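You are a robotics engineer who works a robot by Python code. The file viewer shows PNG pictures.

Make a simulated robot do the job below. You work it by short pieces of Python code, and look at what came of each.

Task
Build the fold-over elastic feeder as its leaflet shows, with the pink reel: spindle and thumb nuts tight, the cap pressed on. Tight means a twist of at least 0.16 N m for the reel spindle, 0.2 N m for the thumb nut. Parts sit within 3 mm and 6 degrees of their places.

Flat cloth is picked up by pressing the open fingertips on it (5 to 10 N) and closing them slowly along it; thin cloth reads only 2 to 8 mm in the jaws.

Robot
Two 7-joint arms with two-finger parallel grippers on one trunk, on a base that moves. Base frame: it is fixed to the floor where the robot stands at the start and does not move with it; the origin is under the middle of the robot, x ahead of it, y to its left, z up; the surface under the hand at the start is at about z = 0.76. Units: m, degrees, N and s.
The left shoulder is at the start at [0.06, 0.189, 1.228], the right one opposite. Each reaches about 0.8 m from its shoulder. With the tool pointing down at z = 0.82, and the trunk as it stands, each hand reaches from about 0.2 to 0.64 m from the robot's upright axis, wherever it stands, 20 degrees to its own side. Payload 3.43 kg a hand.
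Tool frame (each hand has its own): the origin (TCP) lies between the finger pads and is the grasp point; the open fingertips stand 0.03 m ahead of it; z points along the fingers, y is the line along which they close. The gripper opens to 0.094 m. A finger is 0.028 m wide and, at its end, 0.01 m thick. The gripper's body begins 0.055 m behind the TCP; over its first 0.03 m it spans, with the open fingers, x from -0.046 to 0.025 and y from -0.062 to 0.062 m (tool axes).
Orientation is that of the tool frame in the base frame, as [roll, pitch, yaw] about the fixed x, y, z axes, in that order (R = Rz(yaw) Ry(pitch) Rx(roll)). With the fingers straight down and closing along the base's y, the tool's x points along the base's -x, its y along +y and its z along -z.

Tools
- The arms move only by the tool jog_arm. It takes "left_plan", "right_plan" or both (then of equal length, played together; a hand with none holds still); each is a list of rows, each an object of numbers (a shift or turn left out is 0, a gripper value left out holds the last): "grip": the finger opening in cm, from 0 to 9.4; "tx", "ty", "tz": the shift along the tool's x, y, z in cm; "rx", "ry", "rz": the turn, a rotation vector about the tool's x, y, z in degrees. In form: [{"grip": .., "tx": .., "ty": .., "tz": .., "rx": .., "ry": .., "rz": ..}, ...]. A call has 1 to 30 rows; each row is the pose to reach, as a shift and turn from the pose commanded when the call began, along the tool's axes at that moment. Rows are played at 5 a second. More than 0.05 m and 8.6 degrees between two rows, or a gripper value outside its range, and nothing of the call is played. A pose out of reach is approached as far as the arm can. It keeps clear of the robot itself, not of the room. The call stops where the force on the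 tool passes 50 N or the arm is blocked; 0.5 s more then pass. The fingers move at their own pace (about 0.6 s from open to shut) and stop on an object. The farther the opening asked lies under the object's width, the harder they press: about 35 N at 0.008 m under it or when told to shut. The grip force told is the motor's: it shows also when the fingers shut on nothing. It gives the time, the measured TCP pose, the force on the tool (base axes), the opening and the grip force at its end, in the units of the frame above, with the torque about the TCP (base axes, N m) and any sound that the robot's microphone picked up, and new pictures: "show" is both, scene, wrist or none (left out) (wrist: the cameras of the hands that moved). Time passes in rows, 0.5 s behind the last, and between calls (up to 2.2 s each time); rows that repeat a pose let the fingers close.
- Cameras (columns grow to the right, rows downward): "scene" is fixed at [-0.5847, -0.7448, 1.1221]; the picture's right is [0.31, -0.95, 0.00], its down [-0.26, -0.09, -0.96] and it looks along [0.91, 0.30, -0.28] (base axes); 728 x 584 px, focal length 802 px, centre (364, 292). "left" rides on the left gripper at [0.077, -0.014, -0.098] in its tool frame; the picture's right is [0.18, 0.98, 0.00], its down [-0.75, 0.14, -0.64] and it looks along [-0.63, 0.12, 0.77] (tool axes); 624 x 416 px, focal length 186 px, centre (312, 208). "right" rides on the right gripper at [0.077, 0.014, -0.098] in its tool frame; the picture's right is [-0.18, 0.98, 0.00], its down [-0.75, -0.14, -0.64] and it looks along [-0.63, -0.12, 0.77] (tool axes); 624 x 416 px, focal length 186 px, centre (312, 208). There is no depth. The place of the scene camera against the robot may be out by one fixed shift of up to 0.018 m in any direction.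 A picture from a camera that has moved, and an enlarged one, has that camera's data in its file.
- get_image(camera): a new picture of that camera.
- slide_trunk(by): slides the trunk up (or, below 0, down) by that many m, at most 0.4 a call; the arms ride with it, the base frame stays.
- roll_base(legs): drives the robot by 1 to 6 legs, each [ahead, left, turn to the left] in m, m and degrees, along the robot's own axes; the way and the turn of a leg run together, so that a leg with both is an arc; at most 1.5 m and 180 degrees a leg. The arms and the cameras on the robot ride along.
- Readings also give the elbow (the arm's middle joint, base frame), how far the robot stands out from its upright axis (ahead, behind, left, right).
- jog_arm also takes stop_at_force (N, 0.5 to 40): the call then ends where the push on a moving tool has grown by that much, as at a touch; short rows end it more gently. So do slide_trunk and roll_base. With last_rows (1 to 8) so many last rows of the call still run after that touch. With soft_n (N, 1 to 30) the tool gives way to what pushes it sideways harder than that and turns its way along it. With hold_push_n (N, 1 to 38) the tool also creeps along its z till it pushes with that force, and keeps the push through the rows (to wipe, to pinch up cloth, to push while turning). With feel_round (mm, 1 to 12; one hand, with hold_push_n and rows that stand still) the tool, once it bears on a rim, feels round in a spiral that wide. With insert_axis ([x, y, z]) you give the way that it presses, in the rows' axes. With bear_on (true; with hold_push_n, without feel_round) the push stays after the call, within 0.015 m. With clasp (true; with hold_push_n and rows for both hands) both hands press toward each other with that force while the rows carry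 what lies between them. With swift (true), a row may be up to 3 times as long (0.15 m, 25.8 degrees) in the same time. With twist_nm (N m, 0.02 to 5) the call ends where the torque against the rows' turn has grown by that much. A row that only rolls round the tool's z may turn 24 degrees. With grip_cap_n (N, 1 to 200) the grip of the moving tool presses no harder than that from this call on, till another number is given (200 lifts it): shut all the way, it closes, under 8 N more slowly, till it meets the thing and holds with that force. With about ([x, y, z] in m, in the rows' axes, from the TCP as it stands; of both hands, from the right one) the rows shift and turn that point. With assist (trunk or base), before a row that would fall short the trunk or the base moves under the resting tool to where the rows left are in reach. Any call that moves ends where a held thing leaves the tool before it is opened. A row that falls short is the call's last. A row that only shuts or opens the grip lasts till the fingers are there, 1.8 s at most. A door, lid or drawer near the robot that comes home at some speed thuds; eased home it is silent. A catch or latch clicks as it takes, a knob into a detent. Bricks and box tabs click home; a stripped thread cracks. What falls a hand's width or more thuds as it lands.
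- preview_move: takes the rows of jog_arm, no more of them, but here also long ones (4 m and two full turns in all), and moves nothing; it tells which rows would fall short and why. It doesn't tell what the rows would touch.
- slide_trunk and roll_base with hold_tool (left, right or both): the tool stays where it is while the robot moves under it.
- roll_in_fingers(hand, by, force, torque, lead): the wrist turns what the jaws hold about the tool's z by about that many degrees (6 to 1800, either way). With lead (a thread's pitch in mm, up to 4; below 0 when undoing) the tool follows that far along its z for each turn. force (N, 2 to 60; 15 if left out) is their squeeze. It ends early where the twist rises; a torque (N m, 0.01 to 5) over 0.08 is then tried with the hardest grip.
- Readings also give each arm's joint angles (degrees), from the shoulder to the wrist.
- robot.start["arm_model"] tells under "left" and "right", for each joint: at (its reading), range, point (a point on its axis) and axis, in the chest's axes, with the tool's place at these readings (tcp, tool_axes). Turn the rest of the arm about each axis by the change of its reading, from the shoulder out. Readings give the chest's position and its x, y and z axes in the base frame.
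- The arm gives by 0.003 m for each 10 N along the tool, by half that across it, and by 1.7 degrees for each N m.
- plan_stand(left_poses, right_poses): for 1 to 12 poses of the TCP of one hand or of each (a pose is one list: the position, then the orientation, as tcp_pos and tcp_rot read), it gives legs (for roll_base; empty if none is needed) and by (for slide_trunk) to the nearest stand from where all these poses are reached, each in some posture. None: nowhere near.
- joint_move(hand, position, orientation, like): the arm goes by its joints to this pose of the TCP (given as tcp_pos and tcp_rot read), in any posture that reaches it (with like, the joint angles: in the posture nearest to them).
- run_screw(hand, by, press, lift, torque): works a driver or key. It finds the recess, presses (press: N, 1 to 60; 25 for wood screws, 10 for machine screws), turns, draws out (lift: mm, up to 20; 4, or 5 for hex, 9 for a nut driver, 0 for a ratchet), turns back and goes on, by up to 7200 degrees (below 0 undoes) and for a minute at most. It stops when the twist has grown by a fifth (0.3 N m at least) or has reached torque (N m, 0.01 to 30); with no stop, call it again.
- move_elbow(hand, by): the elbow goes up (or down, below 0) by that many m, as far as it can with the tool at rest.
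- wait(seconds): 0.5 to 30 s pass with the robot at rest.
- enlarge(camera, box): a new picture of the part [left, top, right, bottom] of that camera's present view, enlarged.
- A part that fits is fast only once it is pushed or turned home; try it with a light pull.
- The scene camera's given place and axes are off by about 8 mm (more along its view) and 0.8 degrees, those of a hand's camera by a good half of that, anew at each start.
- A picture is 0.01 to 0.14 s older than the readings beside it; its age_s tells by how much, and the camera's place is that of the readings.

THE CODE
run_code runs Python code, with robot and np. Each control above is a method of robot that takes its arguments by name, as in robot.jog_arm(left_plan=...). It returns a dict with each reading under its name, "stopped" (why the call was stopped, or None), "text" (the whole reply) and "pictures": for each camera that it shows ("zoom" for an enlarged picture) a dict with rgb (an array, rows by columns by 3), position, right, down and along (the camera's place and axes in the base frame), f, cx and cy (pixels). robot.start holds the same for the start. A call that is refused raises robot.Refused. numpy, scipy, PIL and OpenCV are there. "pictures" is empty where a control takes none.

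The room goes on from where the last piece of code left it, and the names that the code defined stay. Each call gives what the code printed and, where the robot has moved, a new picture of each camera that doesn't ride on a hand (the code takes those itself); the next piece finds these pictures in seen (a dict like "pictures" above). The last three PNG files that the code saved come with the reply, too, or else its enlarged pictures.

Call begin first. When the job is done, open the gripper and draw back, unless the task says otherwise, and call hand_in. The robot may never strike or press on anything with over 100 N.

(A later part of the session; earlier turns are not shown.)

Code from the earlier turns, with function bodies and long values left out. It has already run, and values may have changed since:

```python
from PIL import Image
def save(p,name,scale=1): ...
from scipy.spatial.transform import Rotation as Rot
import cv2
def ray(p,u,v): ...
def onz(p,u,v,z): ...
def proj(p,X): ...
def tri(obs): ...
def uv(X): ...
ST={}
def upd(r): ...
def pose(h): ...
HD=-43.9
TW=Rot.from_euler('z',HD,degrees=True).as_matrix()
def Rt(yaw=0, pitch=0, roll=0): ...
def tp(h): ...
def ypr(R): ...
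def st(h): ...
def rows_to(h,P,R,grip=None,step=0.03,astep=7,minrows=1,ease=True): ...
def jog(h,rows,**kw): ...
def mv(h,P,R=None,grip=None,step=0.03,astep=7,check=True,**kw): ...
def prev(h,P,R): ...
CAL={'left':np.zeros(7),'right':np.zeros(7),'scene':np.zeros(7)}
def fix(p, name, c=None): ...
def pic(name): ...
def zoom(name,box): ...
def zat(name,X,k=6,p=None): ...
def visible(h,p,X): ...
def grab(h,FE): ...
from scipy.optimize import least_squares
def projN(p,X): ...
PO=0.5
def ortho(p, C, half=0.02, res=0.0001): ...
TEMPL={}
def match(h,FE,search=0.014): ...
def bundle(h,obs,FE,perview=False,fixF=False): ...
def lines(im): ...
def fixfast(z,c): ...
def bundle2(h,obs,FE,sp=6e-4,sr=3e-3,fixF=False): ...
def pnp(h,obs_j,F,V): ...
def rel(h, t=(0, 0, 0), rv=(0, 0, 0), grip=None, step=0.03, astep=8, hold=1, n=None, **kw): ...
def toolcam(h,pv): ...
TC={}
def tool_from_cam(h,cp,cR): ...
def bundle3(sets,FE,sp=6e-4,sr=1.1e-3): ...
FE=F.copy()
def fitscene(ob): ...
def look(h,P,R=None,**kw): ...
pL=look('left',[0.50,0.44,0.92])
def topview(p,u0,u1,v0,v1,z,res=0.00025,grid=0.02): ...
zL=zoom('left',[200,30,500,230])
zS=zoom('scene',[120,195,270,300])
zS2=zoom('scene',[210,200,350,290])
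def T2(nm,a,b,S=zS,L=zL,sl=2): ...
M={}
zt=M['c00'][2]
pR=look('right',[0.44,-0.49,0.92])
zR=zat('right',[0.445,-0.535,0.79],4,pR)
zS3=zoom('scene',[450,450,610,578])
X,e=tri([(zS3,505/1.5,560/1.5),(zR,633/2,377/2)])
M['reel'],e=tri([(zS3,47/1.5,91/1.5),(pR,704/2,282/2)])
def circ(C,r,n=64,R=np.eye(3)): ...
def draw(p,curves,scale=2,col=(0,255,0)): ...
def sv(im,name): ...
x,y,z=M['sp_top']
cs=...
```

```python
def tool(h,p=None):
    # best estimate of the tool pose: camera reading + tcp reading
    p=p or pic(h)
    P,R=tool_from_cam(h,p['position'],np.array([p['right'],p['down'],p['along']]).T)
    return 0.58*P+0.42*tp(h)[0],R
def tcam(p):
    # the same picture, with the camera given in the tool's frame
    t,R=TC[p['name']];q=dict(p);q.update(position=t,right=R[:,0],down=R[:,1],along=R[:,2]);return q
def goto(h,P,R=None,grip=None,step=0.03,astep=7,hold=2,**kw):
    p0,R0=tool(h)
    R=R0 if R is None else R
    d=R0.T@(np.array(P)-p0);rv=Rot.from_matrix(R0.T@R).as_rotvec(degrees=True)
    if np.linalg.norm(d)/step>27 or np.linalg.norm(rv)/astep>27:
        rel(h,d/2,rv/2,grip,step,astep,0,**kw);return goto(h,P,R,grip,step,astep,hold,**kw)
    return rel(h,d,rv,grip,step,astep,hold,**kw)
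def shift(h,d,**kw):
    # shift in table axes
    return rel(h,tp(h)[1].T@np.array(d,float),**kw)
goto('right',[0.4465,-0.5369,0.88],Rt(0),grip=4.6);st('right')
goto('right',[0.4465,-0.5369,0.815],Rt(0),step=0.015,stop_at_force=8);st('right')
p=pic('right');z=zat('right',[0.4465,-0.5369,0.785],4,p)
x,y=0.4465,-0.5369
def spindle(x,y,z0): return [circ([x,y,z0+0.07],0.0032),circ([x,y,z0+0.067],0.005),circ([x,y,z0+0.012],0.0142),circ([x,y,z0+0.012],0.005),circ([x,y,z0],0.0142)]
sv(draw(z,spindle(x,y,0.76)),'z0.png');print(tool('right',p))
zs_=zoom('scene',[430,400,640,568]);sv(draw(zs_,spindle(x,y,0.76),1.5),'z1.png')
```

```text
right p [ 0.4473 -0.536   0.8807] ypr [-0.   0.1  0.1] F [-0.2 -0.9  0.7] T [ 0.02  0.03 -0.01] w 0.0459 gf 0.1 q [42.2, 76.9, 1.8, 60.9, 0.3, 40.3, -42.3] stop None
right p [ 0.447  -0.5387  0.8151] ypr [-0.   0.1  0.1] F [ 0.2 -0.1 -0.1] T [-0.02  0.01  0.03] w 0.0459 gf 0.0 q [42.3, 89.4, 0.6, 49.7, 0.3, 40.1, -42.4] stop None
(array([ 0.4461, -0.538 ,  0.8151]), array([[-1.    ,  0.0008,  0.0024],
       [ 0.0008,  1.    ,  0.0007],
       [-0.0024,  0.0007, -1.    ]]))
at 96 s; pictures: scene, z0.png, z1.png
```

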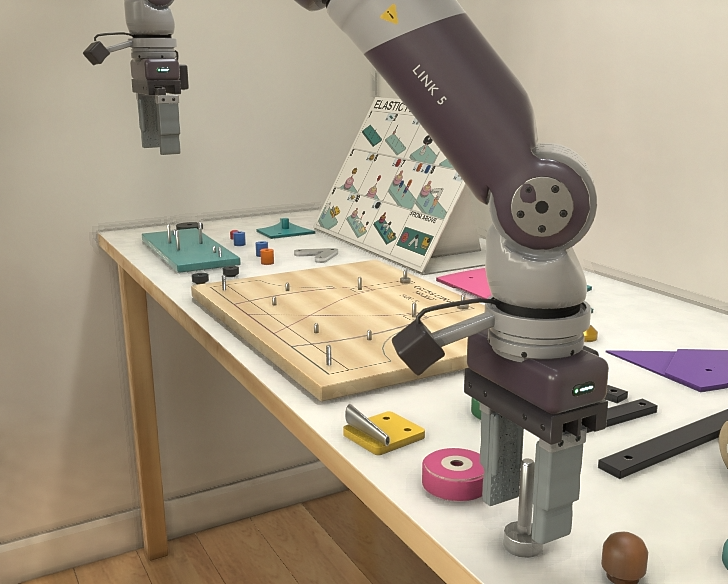

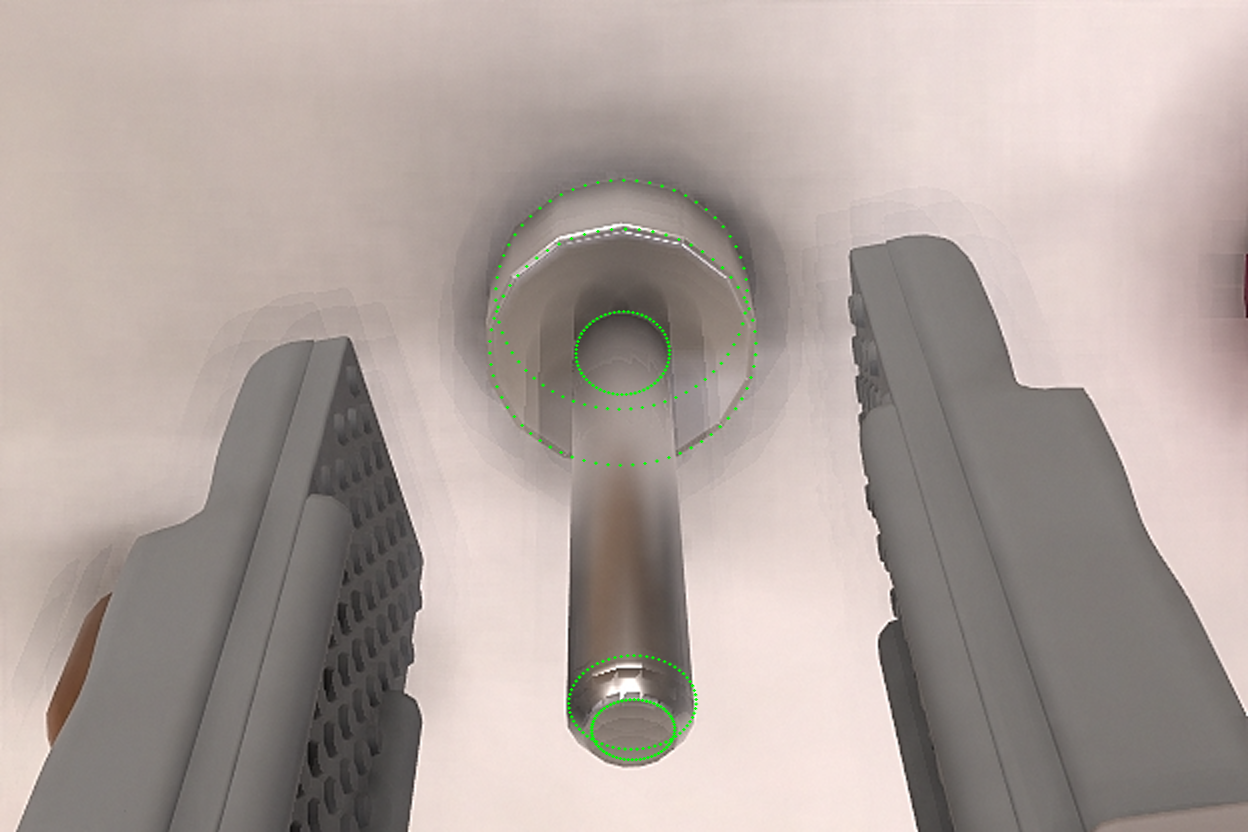

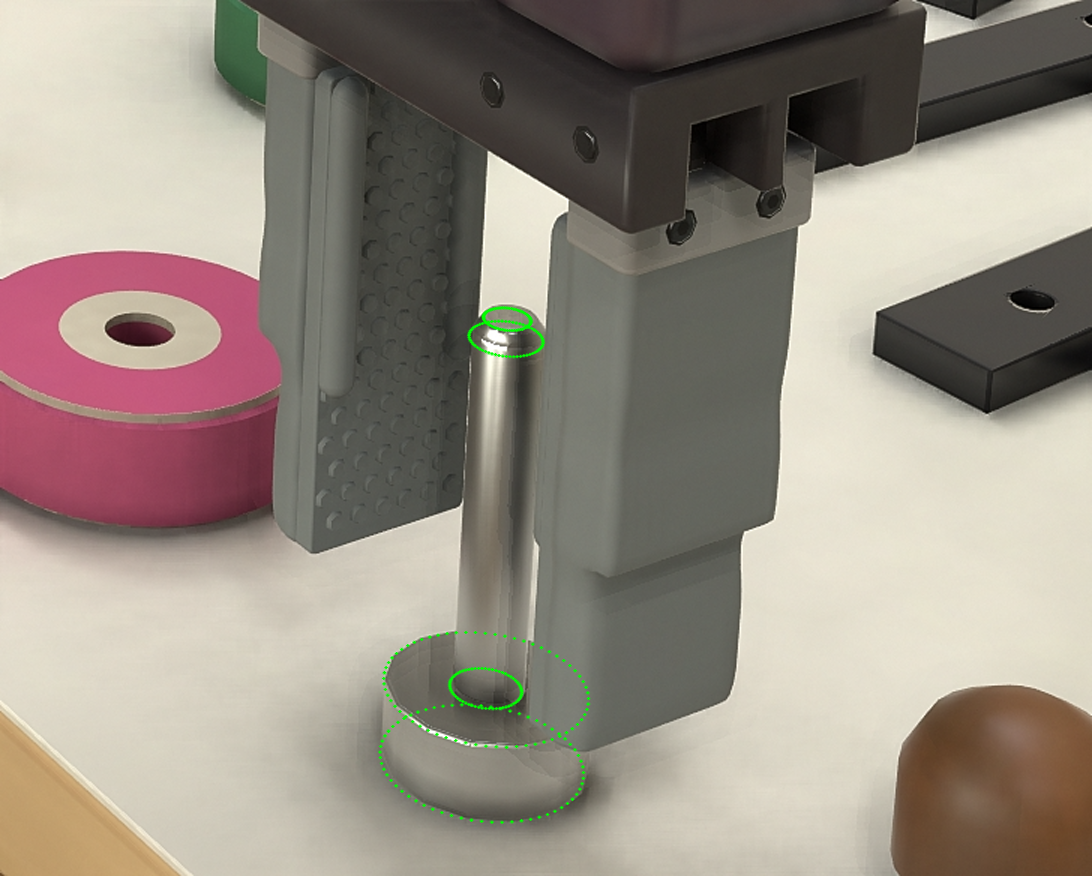

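```python
def onplane(p,u,v,ax,val):
    o,d=ray(p,u,v);return o+d*(val-o[ax])/d[ax]
q=tcam(z)
for zz in(0.028,0.03,0.032): print(onplane(q,348/2,337/2,2,zz),onplane(q,851/2,251/2,2,zz))
X,e=tri([(z,851/2,251/2),(zs_,314/1.5,553/1.5)]);P,R=tool_from_cam('right',z['position'],np.array([z['right'],z['down'],z['along']]).T);print(X,e,R.T@(X-P))
print('spindle in tool',R.T@(np.array([x,y,0.772])-P))
print(onplane(q,632/2,730/2,2,-0.0149),onplane(q,623/2,348/2,2,0.0431))
```

```text
[ 0.0141 -0.0235  0.028 ] [0.014 0.024 0.028]
[ 0.0131 -0.024   0.03  ] [0.013  0.0242 0.03  ]
[ 0.0121 -0.0246  0.032 ] [0.012  0.0243 0.032 ]
[ 0.4332 -0.5133  0.7849] [array([-0.6,  2.5]), array([-1.9,  0.8])] [0.0124 0.024  0.0303]
spindle in tool [-0.0009  0.0005  0.0432]
[-0.0009  0.0004 -0.0149] [-0.0002  0.0006  0.0431]
at 96 s; pictures: none, as the robot has not moved
```

```python
rel('right',[-0.0005,0.0005,0.022],step=0.008,hold=2,stop_at_force=6);st('right')
p=pic('right');print(tool('right',p)[0])
def zt(h,X,k=4):
    # zoom at a point given in the tool frame; returns (table-frame picture, tool-frame picture)
    p=pic(h);q=tcam(p);z=zat(h,X,k,q);return z,tcam(z)
z,q=zt('right',[0,0,0.0],3)
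def spindle_t(x,y,zb): return [circ([x,y,zb-0.07],0.003),circ([x,y,zb-0.067],0.005),circ([x,y,zb-0.012],0.0142),circ([x,y,zb],0.0142)]
sv(draw(q,spindle_t(0,0,0.033)),'z0.png')
zs_=zoom('scene',[470,470,600,574]);sv(draw(zs_,spindle(x,y,0.76),1.5),'z1.png')
```

```text
right p [ 0.4471 -0.5367  0.7921] ypr [-0.   0.1 -0. ] F [ 0.5 -0.8  0.1] T [ 0.02 -0.01 -0.01] w 0.0459 gf 0.0 q [42.2, 94.6, -0.5, 44.7, 0.2, 41.0, -42.3] stop None
[ 0.447  -0.537   0.7924]
at 97 s; pictures: scene, z0.png, z1.png
```

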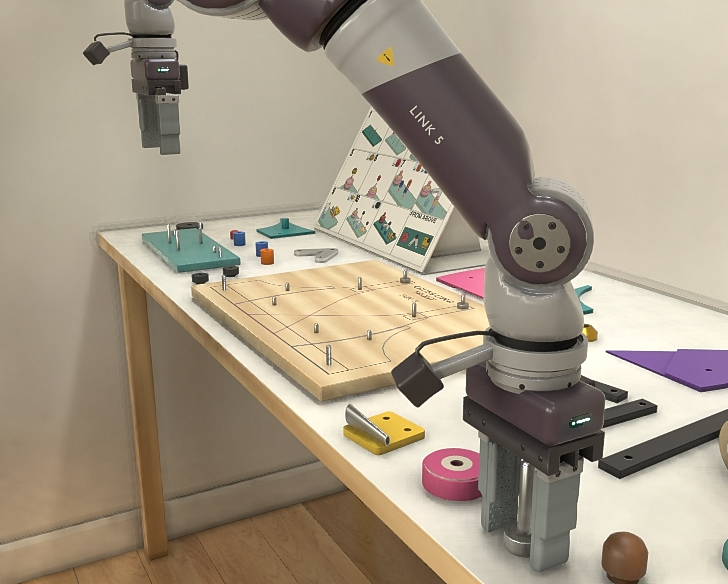

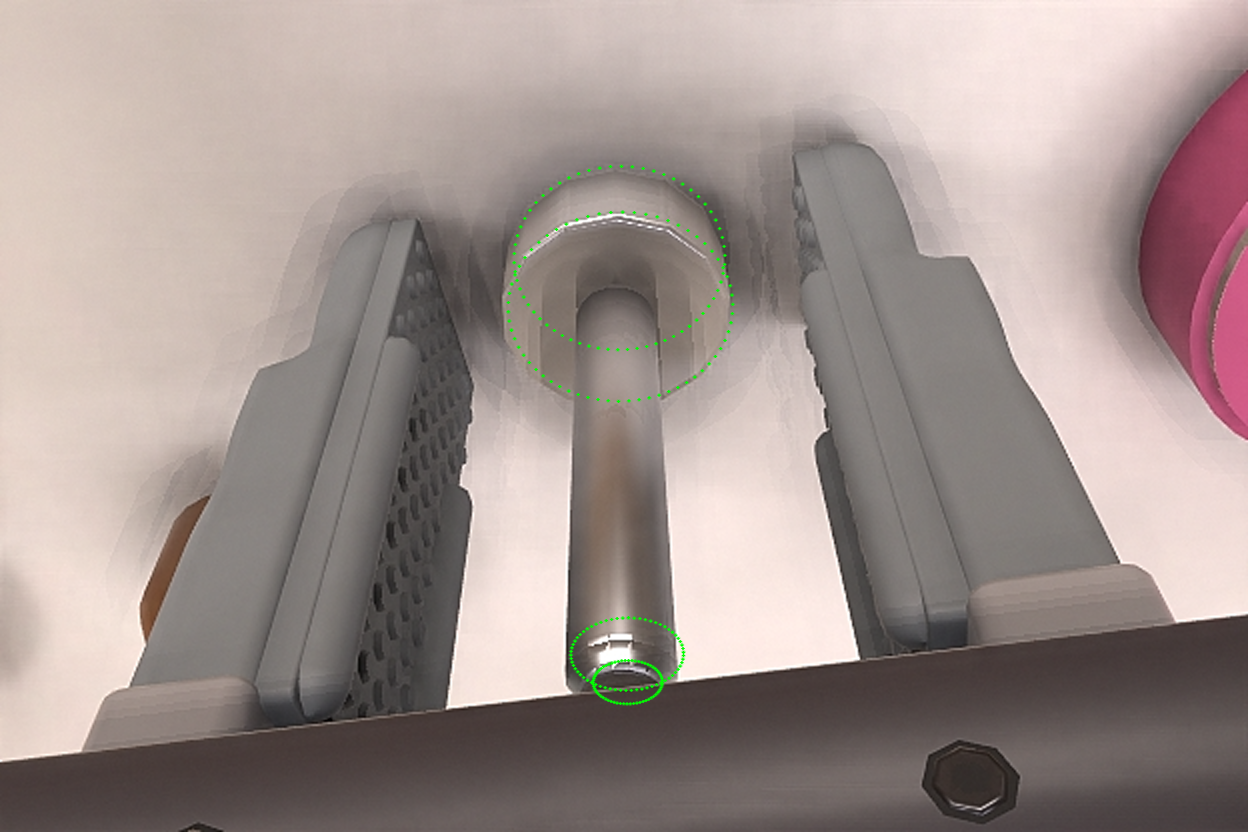

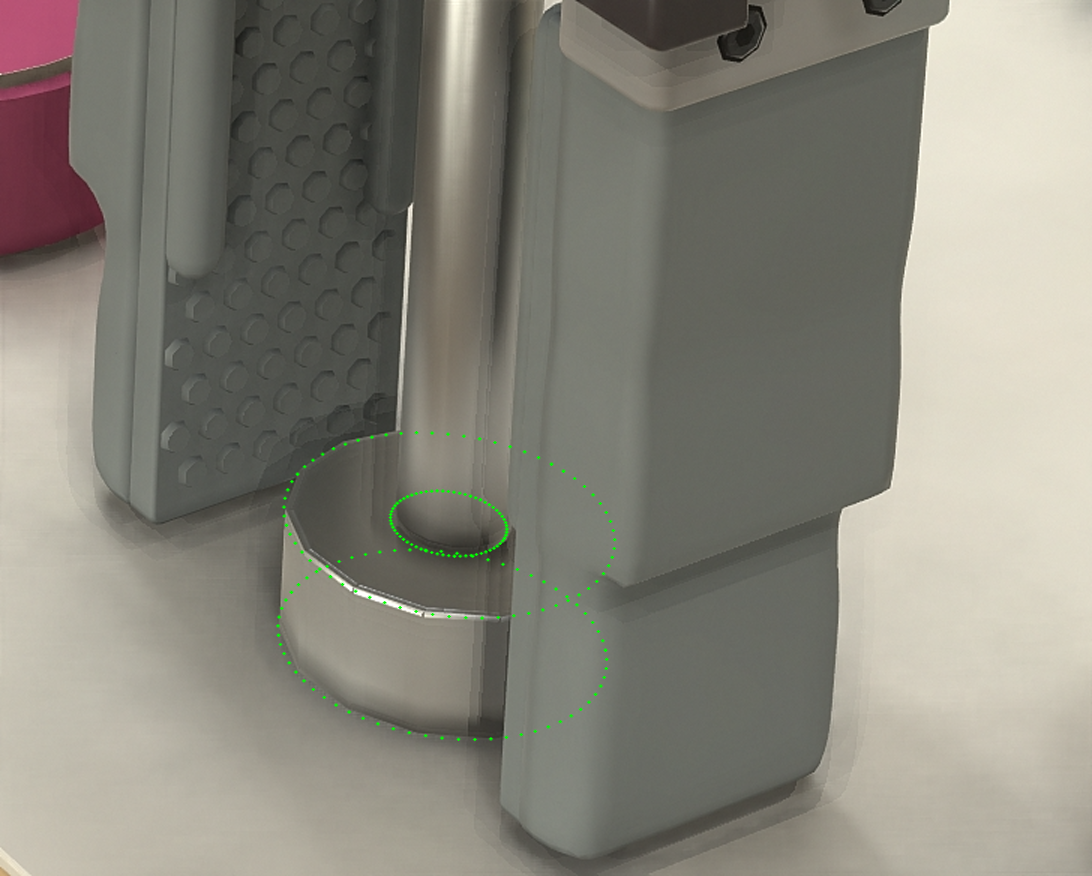

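```python
def grip(h,g,cap=None,n=3,**kw):
    if cap: kw['grip_cap_n']=cap
    r=jog(h,[dict(grip=float(g))]*n,**kw);st(h);return r
grip('right',0,cap=20,n=4)
rel('right',[0,0,-0.02],step=0.007);st('right')
rel('right',[0,0,-0.10],step=0.025);st('right')
z,q=zt('right',[0,0,0.0],3)
sv(draw(q,spindle_t(0,0,0.032)),'z0.png')
P,R=tool('right')
zs_=zat('scene',P+[0,0,-0.005],6);sv(draw(zs_,[c@R.T+P for c in spindle_t(0,0,0.032)],1.5),'z1.png')
```

```text
right p [ 0.4475 -0.537   0.7916] ypr [-0.   0.2 -0. ] F [-0.9  0.2  0.4] T [ 0.02 -0.02  0.01] w 0.027 gf 20.8 q [42.2, 94.8, -0.6, 44.4, 0.3, 41.1, -42.4] stop None
right p [ 0.4479 -0.5389  0.8102] ypr [-0.   0.2 -0. ] F [-0.  -0.4 -1. ] T [-0.03  0.    0.  ] w 0.027 gf 20.1 q [42.3, 90.0, 0.8, 48.8, 0.3, 40.1, -42.5] stop None
right p [ 0.4476 -0.538   0.9105] ypr [ 0.1 -0.1  0.1] F [ 1.1 -0.7 -1.3] T [ 0.03 -0.01  0.02] w 0.027 gf 20.7 q [42.1, 72.1, 3.0, 62.6, 0.1, 42.3, -42.2] stop None
at 102 s; pictures: scene, z0.png, z1.png
```

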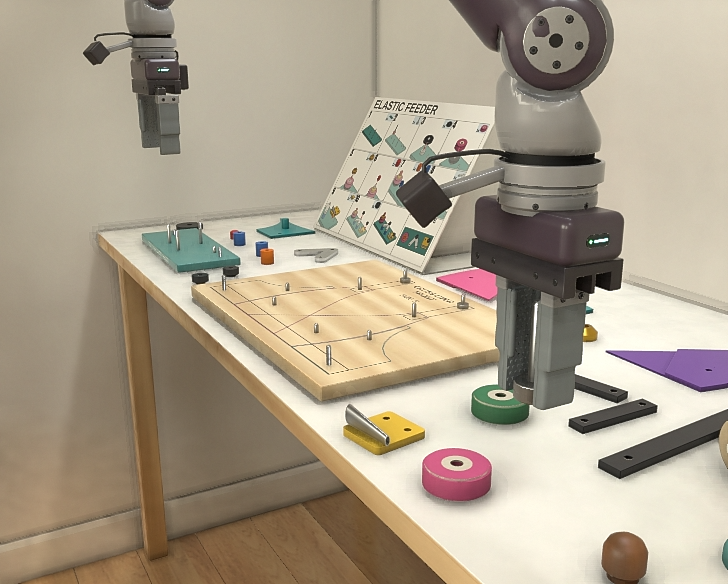

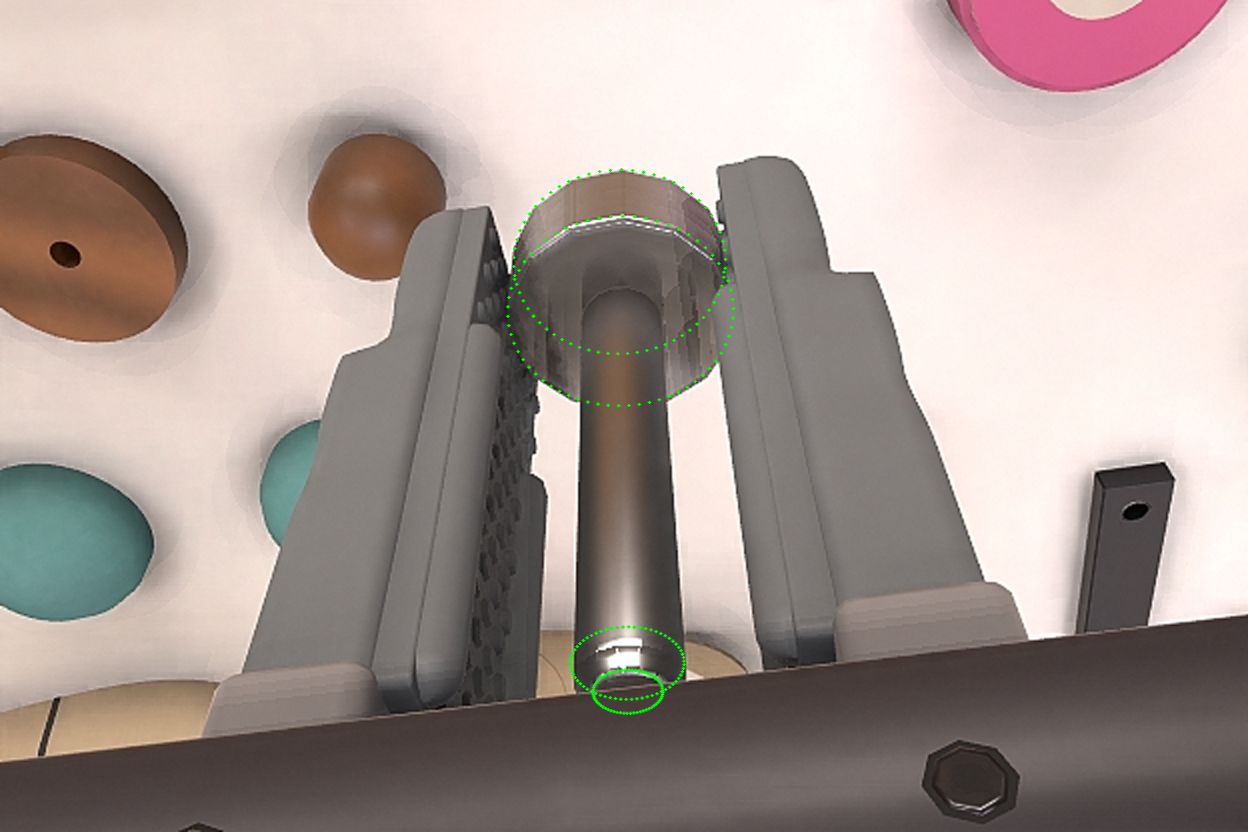

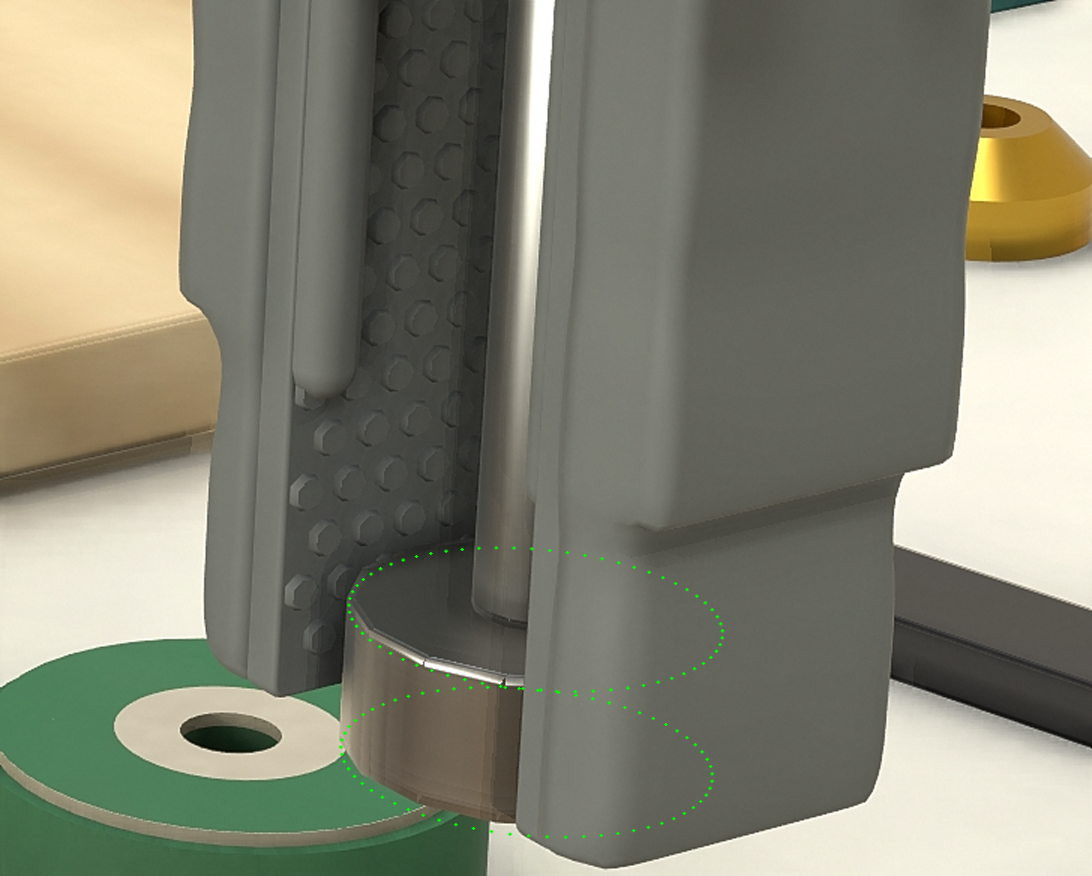

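```python
goto('right',[0.38,-0.22,0.96],Rt(0));st('right')
goto('left',[0.26,0.22,1.06],Rt(0));st('left')
print(ST['stands out'],ST['left_elbow'])
def rob():
    a=ST['robot x, y, heading'];return (TW.T@np.array([a[0],a[1],0]))[:2],a[2]-HD
def drive(u,v,**kw):
    (a,b),hd=rob();d=Rot.from_euler('z',-hd,degrees=True).apply([u-a,v-b,0])
    r=upd(robot.roll_base(legs=[[float(d[0]),float(d[1]),float(-hd) if abs(hd)>0.7 else 0]],**kw));print('robot',rob(),r['stopped'],ST['stands out']);return r
drive(0.11,0.39)
st('right');st('left')
print(prev('right',[0.5067,0.5779,0.81],Rt(0)))
```

```text
right p [ 0.3775 -0.2188  0.9591] ypr [-0.1 -0.  -0.2] F [ 0.4  0.1 -0.4] T [-0.01 -0.01  0.01] w 0.027 gf 20.7 q [5.4, 34.2, 24.3, 113.2, -1.6, 8.1, -3.8] stop None
left p [0.2604 0.2227 1.0607] ypr [ 0.3  0.1 -0.1] F [-0.7  0.  -0.7] T [ 0.01  0.01 -0.01] w 0.0939 gf 0.1 q [9.3, 6.6, 17.0, 144.8, 0.5, 11.5, -9.6] stop None
[0.423, 0.247, 0.283, 0.268] [0.2685, 0.0316, 1.5243]
robot (array([0.1152, 0.3884]), 0.29999999999999716) None [0.423, 0.249, 0.282, 0.269]
right p [0.4896 0.1666 0.9597] ypr [ 0.1  0.2 -0.2] F [0.6 0.1 0.1] T [ 0.02 -0.02  0.  ] w 0.027 gf 20.3 q [5.4, 34.0, 21.7, 115.2, -1.5, 9.0, -3.8] stop None
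left p [0.3719 0.6074 1.0615] ypr [0.5 0.1 0. ] F [0.1 0.4 0.1] T [ 0.    0.01 -0.02] w 0.0939 gf 0.0 q [9.3, 6.6, 17.0, 144.8, 0.6, 11.5, -9.7] stop None
every row is in reach
at 110 s; pictures: scene
```

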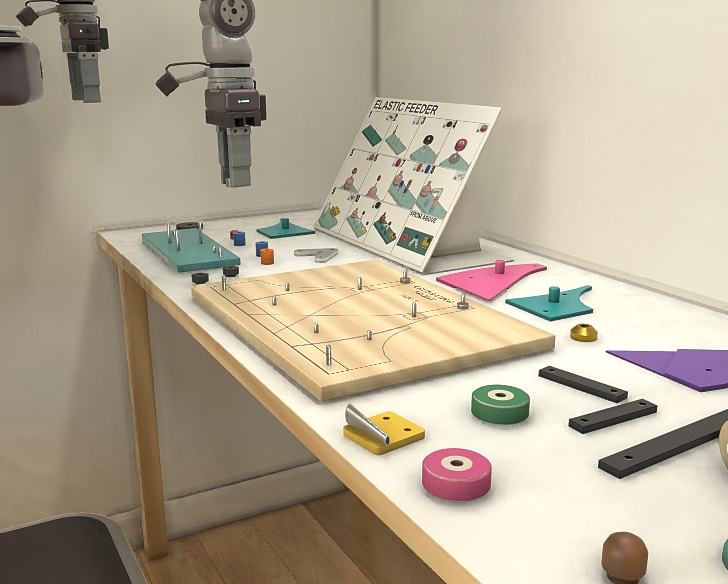

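```python
goto('left',[0.362,0.665,1.07],Rt(0));st('left');print(ST['stands out'],TW.T@np.array(ST['left_elbow']))
def boardcheck(h):
    p=pic(h);out=[]
    for i,X in enumerate(FE):
        u,v=proj(p,X)
        if not visible(h,p,X): continue
        z=zat(h,X,4,p);im=lines(ortho(z,X,0.017));res=cv2.matchTemplate(im,TEMPL[i],cv2.TM_CCOEFF_NORMED);_,mx,_,(x,y)=cv2.minMaxLoc(res);c=(res.shape[0]-1)/2
        if mx>0.85: print(i,round(mx,2),np.array([-(y-c),-(x-c)])*0.1)
boardcheck('right')
goto('right',[0.50,0.42,0.94],Rt(0));st('right')
pR=pic('right');save(pR,'r.png',2)
```

```text
left p [0.3626 0.6648 1.0672] ypr [-0.1 -0.  -0.3] F [-0.5  0.1 -0.1] T [ 0.03 -0.04 -0.03] w 0.0939 gf 0.1 q [25.4, 3.1, 17.2, 142.2, 0.8, 17.5, -26.5] stop None
[0.423, 0.249, 0.341, 0.267] [0.2594 0.6163 1.5249]
0 1.0 [-0.8 -0. ]
1 0.89 [-0.8 -0. ]
2 1.0 [-0.9 -0. ]
3 1.0 [-1. -0.]
4 1.0 [-1. -0.]
5 1.0 [-1.1 -0. ]
6 1.0 [-1.1 -0. ]
7 1.0 [-1.  -0.1]
8 1.0 [-0.9 -0. ]
9 1.0 [-1.2 -0.1]
10 1.0 [-1.4 -0.2]
right p [0.5024 0.4202 0.94  ] ypr [ 0.2 -0.3 -0. ] F [-1.  0. -1.] T [ 0.04  0.01 -0.02] w 0.027 gf 20.3 q [-33.8, 45.3, 14.5, 99.3, 0.3, 20.9, 33.6] stop None
at 114 s; pictures: scene, r.png
```

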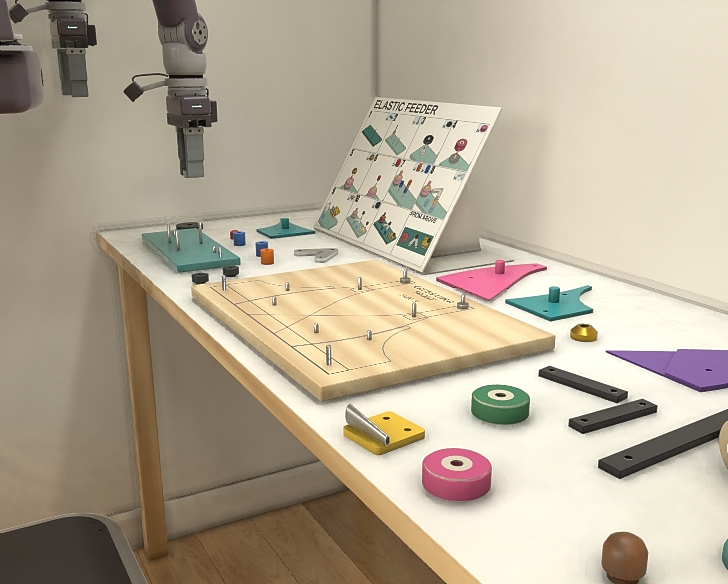

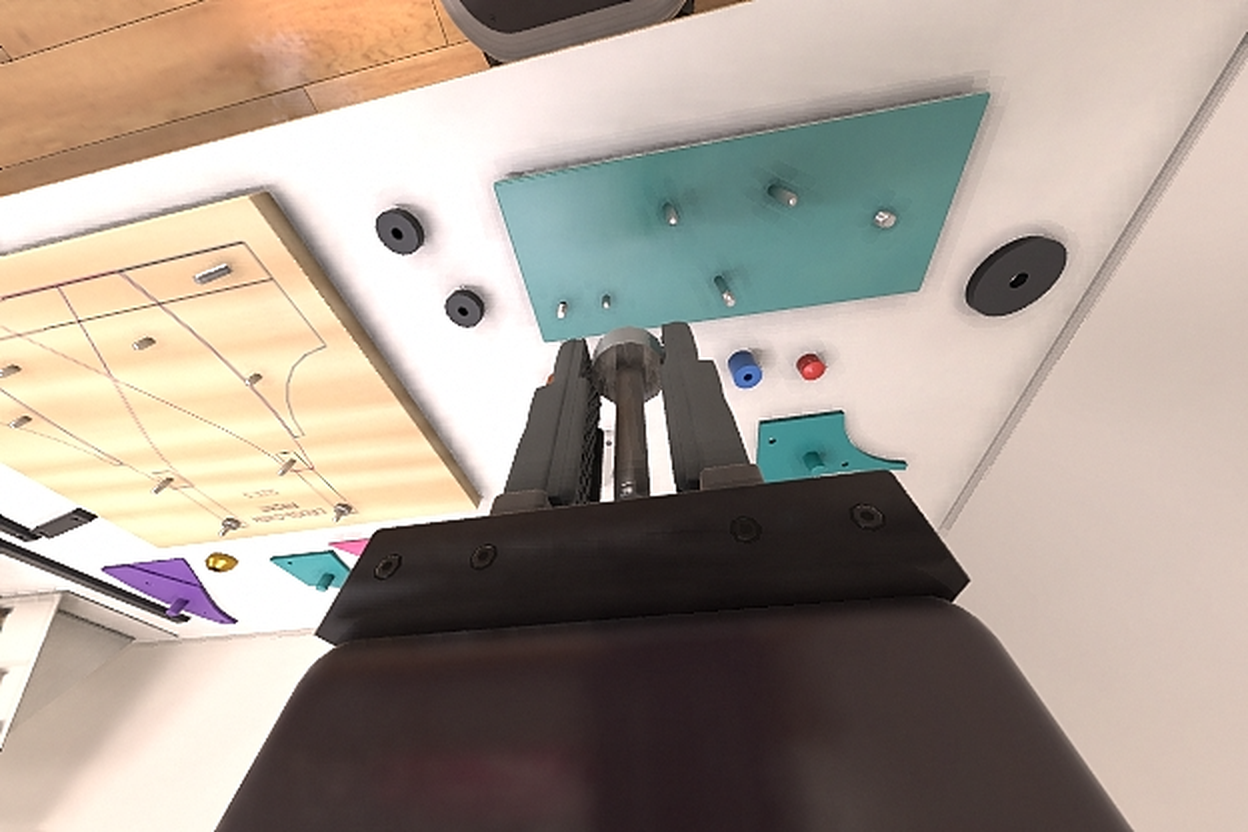

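```python
from scipy.ndimage import map_coordinates
PL=dict(cx=0.5043,cy=0.483,yaw=-2.0,L=0.276,W=0.109,zt=0.7762,zb=0.7625,rb=0.0008)
def PR(PL_=None):
    P=PL_ or PL;return np.array([P['cx'],P['cy'],P['zt']]),Rot.from_euler('z',P['yaw'],degrees=True).as_matrix()
def pl2w(x):
    o,R=PR();return o+np.array(x)@R.T
def w2pl(X):
    o,R=PR();return (np.array(X)-o)@R
SIDES=[(0,-1),(0,1),(1,-1),(1,1)]
def sil_pts(cam,side,s,P):
    # silhouette point of the plate's side, for the camera position cam; s along the side in -1..1
    o,R=PR(P);c=(cam-o)@R;ax,sg=side;half=[P['W']/2,P['L']/2];rb=P['rb']
    out=sg*c[ax]-half[ax]
    zc=-rb if out<0 else (P['zb']-P['zt'])+rb
    d=np.array([sg*c[ax]-(half[ax]-rb),c[2]-zc]);d/=np.linalg.norm(d);nrm=np.array([d[1],-d[0]])
    X=np.zeros((len(s),3));X[:,ax]=sg*(half[ax]-rb+rb*nrm[0]);X[:,2]=zc+rb*nrm[1];X[:,1-ax]=s*half[1-ax]
    return o+X@R.T,R[:,ax]*sg,R[:,1-ax]
def tiles(h,pts,k=3,p=None):
    p=p or pic(h);H,W=p['rgb'].shape[:2];w,hh=W/k,H/k
    a=(pts-p['position'])@p['along'];q=projN(p,pts[a>0.02]);q=q[(q[:,0]>8)&(q[:,0]<W-8)&(q[:,1]>8)&(q[:,1]<min(H-8,300 if h!='scene' else H))]
    zs=[]
    while len(q):
        x0=np.clip(q[:,0].min()-8,0,W-w);m=q[:,0]<=x0+w-6;y0=np.clip(q[m,1].min()-8,0,H-hh)
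        zs.append(zoom(h,[x0,y0,x0+w,y0+hh]));q=q[~(m&(q[:,1]<=y0+hh-6))]
    return p,zs
def plate_view(h,k=3):
    p=pic(h);s=np.linspace(-0.95,0.95,40)
    pts=np.vstack([sil_pts(p['position'],sd,s,PL)[0] for sd in SIDES])
    p,zs=tiles(h,pts,k,p);V=dict(p=p,zs=zs,h=h,dc=np.zeros(6),tcp=tp(h));plate_edges(V,0.003);return V
def adj(z,V):
    return fix(z,V['h'],CAL[V['h']]+np.append(V['dc'],0))
def plate_edges(V,win):
    E=[]
    for si,sd in enumerate(SIDES):
        s=np.linspace(-0.94,0.94,90 if sd[0]==0 else 40);done=np.zeros(len(s),bool)
        for z in V['zs']:
            z=adj(z,V);X,n,t=sil_pts(z['position'],sd,s,PL);im=z['rgb'].astype(np.float32);H,W=im.shape[:2]
            g=cv2.GaussianBlur((im[...,1]+im[...,2])/2-im[...,0],(0,0),0.7)
            tt=np.linspace(-win,win,121)
            for i in np.where(~done)[0]:
                if (X[i]-z['position'])@z['along']<0.02: continue
                q=projN(z,X[i]+tt[:,None]*n)
                if q.min()<3 or q[:,0].max()>W-3 or q[:,1].max()>H-3: continue
                pr=map_coordinates(g,[q[:,1]-PO,q[:,0]-PO],order=1);done[i]=True
                a,b=np.median(pr[:25]),np.median(pr[-25:])
                if a<14 or b>0.35*a: continue
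                idx=np.where(pr>(a+b)/2)[0];j=idx.max()
                if j>110 or j<10 or len(idx)<0.85*j: continue
                fr=(pr[j]-(a+b)/2)/(pr[j]-pr[j+1]);qq=q[j]+(q[j+1]-q[j])*fr
                E.append((si,(qq[0]-z['cx'])/z['f'],(qq[1]-z['cy'])/z['f']))
    V['E']=np.array(E).reshape(-1,3)
def plate_res(V,dc,P):
    pos,R=fixfast(V['p'],CAL[V['h']][:6]+dc);out=[]
    for si,sd in enumerate(SIDES):
        e=V['E'][V['E'][:,0]==si]
        if not len(e): continue
        X,n,t=sil_pts(pos,sd,np.array([0.]),P);d=np.c_[e[:,1:],np.ones(len(e))]@R.T
        m=np.cross(d,t);m/=np.linalg.norm(m,axis=1)[:,None];out.append((m@(X[0]-pos))*1000)
    return np.concatenate(out) if out else np.zeros(0)
PRI=np.array([6e-4]*3+[1.1e-3]*3)
def plate_loc(V,quiet=False):
    for win in(0.002,None):
        s=least_squares(lambda x:np.r_[plate_res(V,x,PL)/0.1,x/PRI],V['dc'],loss='cauchy',f_scale=2,x_scale=1e-3);V['dc']=s.x
        if win: plate_edges(V,win)
    r=plate_res(V,V['dc'],PL)
    if not quiet: print('plate loc: n',[int((V['E'][:,0]==i).sum()) for i in range(4)],'mad %.3f'%np.median(abs(r)),'dc',(V['dc'][:3]*1000).round(2),np.degrees(V['dc'][3:]).round(2))
    return V
def vtool(V):
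    return tool_from_cam(V['h'],*fixfast(V['p'],CAL[V['h']][:6]+V['dc']))
PVs=[plate_view('right')]
for P,y in [([0.53,0.44,0.90],0),([0.50,0.48,0.88],0),([0.53,0.54,0.90],0),([0.50,0.47,0.90],60),([0.50,0.47,0.90],120),([0.50,0.47,0.92],-50),([0.50,0.47,0.90],-100),([0.55,0.40,0.88],0)]:
    goto('right',P,Rt(y));V=plate_view('right');PVs.append(V);print([int((V['E'][:,0]==i).sum()) for i in range(4)],len(V['zs']),ST['right_joint angles'])
save(PVs[2]['p'],'r.png',2)
```

```text
[88, 90, 40, 0] 5 [-33.9, 55.5, 13.0, 88.4, -0.3, 22.9, 34.8]
[90, 49, 40, 0] 2 [-40.8, 58.3, 13.7, 86.5, -0.1, 21.5, 41.0]
[90, 89, 40, 0] 4 [-43.7, 66.0, 6.5, 71.5, -0.1, 36.0, 43.9]
[83, 54, 28, 3] 2 [-39.1, 54.1, 15.1, 88.3, 0.8, 22.4, -21.1]
[46, 81, 7, 1] 2 [-39.8, 53.4, 16.0, 87.9, 0.0, 22.5, -80.1]
[73, 58, 17, 0] 3 [-39.7, 50.2, 16.7, 88.9, -0.7, 24.1, 90.8]
[64, 73, 11, 0] 2 [-39.6, 52.8, 17.8, 86.6, 0.3, 22.9, 139.7]
[24, 90, 40, 0] 3 [-28.0, 56.1, 18.0, 84.2, 0.6, 21.7, 28.0]
at 134 s; pictures: scene, r.png
```

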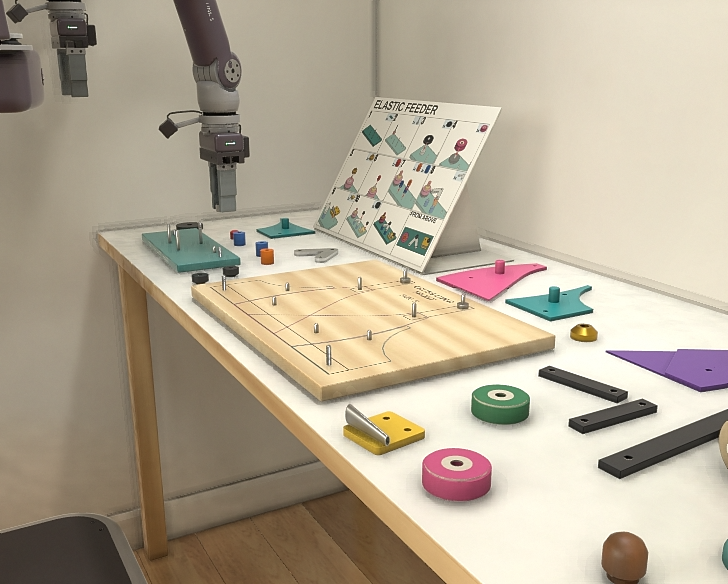

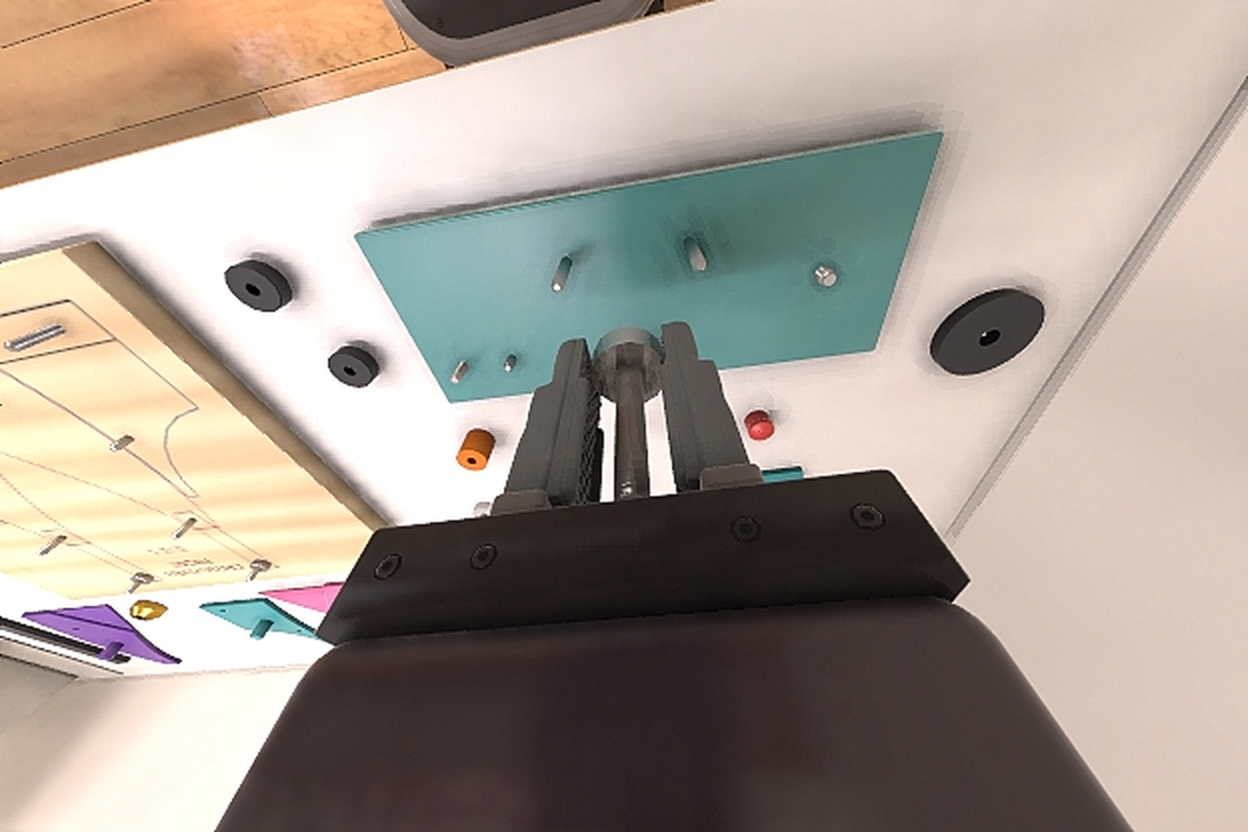

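```python
KEYS=['cx','cy','yaw','L','W','zt','zb']
def plate_bundle(PVs,keys=KEYS):
    x0=np.array([PL[k]/(100 if k=='yaw' else 1) for k in keys]);n=len(keys)
    def mk(x):
        P=dict(PL);P.update({k:x[i]*(100 if k=='yaw' else 1) for i,k in enumerate(keys)});return P
    def f(x):
        P=mk(x);dc=x[n:].reshape(-1,6)
        return np.concatenate([plate_res(V,d,P)/0.1 for V,d in zip(PVs,dc)]+[(dc/PRI).ravel(),(x[:n]-x0)/0.01])
    s=least_squares(f,np.r_[x0,np.concatenate([V['dc'] for V in PVs])],loss='soft_l1',f_scale=1.5,x_scale=1e-3)
    PL.update(mk(s.x))
    for V,d in zip(PVs,s.x[n:].reshape(-1,6)): V['dc']=d
    print({k:round(float(v),5) for k,v in PL.items()})
for win in(0.008,0.003,0.002):
    for V in PVs: plate_edges(V,win)
    plate_bundle(PVs)
for V in PVs: plate_loc(V)
V=PVs[3];s_=np.linspace(-1,1,60)
ims=[draw(adj(z,V),[sil_pts(adj(z,V)['position'],sd,s_,PL)[0] for sd in SIDES],1,(255,0,0)) for z in V['zs'][:4]]
sv(np.vstack([np.hstack(ims[:2]),np.hstack(ims[2:4])]),'t.png')
```

```text
{'cx': 0.50257, 'cy': 0.48453, 'yaw': -1.92341, 'L': 0.26713, 'W': 0.10473, 'zt': 0.78584, 'zb': 0.78362, 'rb': 0.0008}
{'cx': 0.50407, 'cy': 0.4855, 'yaw': -1.92617, 'L': 0.27706, 'W': 0.10855, 'zt': 0.77761, 'zb': 0.77537, 'rb': 0.0008}
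{'cx': 0.50423, 'cy': 0.48558, 'yaw': -1.92285, 'L': 0.27818, 'W': 0.10897, 'zt': 0.77663, 'zb': 0.77455, 'rb': 0.0008}
plate loc: n [90, 78, 40, 40] mad 0.028 dc [ 0.26 -0.02 -0.06] [-0.04  0.01  0.01]
plate loc: n [88, 90, 40, 40] mad 0.016 dc [-0.85 -0.27  0.29] [-0.05  0.03 -0.05]
plate loc: n [90, 49, 40, 40] mad 0.017 dc [1.12 0.61 0.67] [-0.03 -0.03  0.01]
plate loc: n [90, 90, 40, 40] mad 0.021 dc [-0.62  0.15  0.48] [ 0.   -0.01 -0.12]
plate loc: n [84, 53, 29, 22] mad 0.018 dc [-0.33  0.34 -0.63] [-0.13  0.05  0.04]
plate loc: n [47, 82, 9, 13] mad 0.011 dc [0.42 0.39 0.18] [-0.01 -0.06  0.04]
plate loc: n [72, 56, 17, 4] mad 0.021 dc [-0.78 -1.39  0.44] [ 0.06  0.03 -0.02]
plate loc: n [64, 72, 12, 0] mad 0.016 dc [-0.32 -0.43 -0.14] [-0.03 -0.03  0.03]
plate loc: n [25, 90, 40, 29] mad 0.015 dc [-0.11  1.05 -0.73] [0.03 0.01 0.04]
at 134 s; pictures: t.png
```

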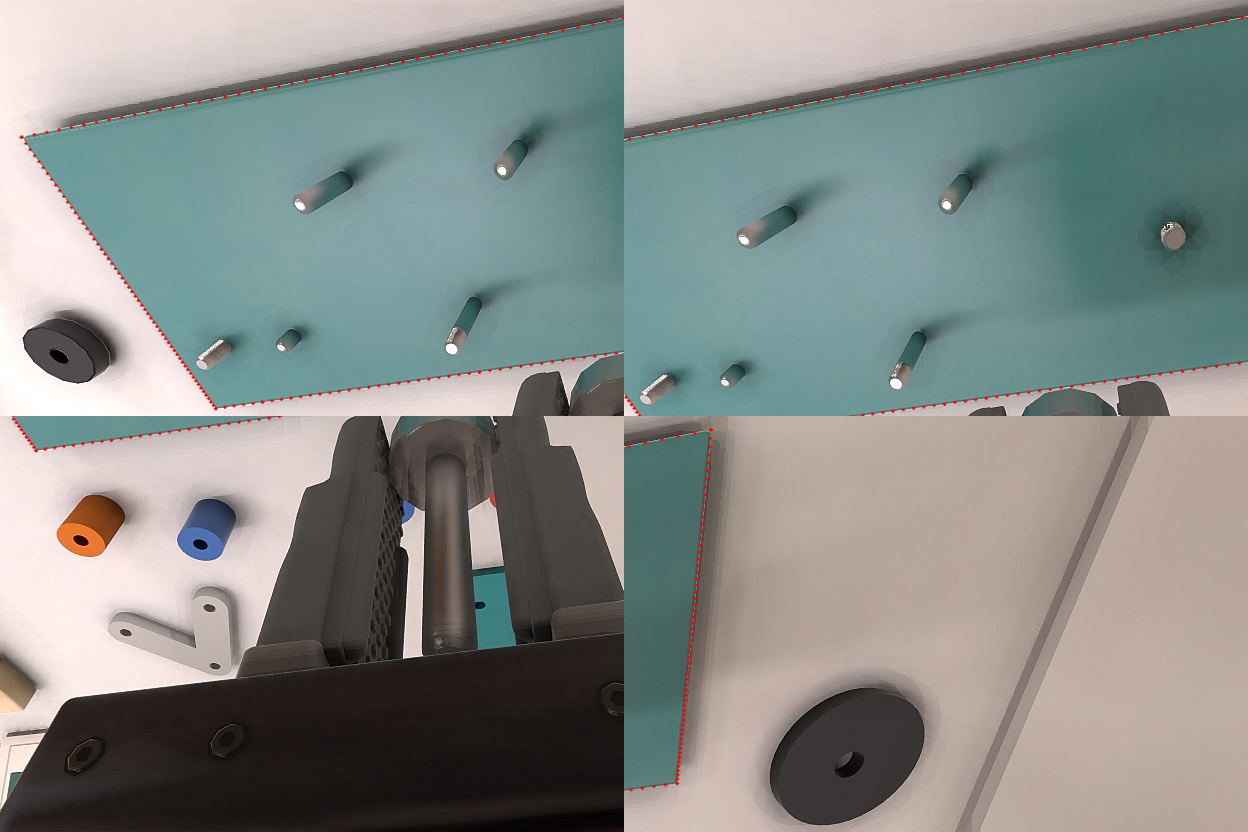

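```python
plate_bundle(PVs)
def best_zoom(V,X):
    best=None
    for z in V['zs']:
        z=adj(z,V);q=proj(z,X);m=min(q[0],q[1],z['rgb'].shape[1]-q[0],z['rgb'].shape[0]-q[1])
        if best is None or m>best[0]: best=(m,z)
    return best
PINS=['stud','pinL','pinR','pinB','fp','ft']
def pin_sheet(PVs,names,half=0.006,res=0.0001):
    rows=[]
    for nm in names:
        row=[]
        for V in PVs:
            m,z=best_zoom(V,M[nm]);im=ortho(z,M[nm],half,res).copy()
            if m<10: im[:]=0
            c=im.shape[0]//2
            for a,b in(((c,0),(c,12)),((c,2*c-12),(c,2*c)),((0,c),(12,c)),((2*c-12,c),(2*c,c))): cv2.line(im,a,b,(255,0,0),1)
            im[c,c]=(255,0,0)
            row.append(im)
        rows.append(np.hstack(row))
    return np.vstack(rows)
sv(cv2.resize(pin_sheet(PVs,PINS),None,fx=1.4,fy=1.4,interpolation=cv2.INTER_CUBIC),'t.png')
for nm in PINS: print(nm,w2pl(M[nm])*1000)
```

```text
{'cx': 0.50423, 'cy': 0.48559, 'yaw': -1.92265, 'L': 0.27821, 'W': 0.10898, 'zt': 0.77661, 'zb': 0.77453, 'rb': 0.0008}
stud [-0.611  92.3239 11.1708]
pinL [-26.0122  24.7729  36.3442]
pinR [-26.0096 -38.546   36.0516]
pinB [23.7972 -7.2289 41.5255]
fp [ 26.0331 -86.1577  12.1346]
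ft [  26.064  -117.884    17.4741]
at 134 s; pictures: t.png
```

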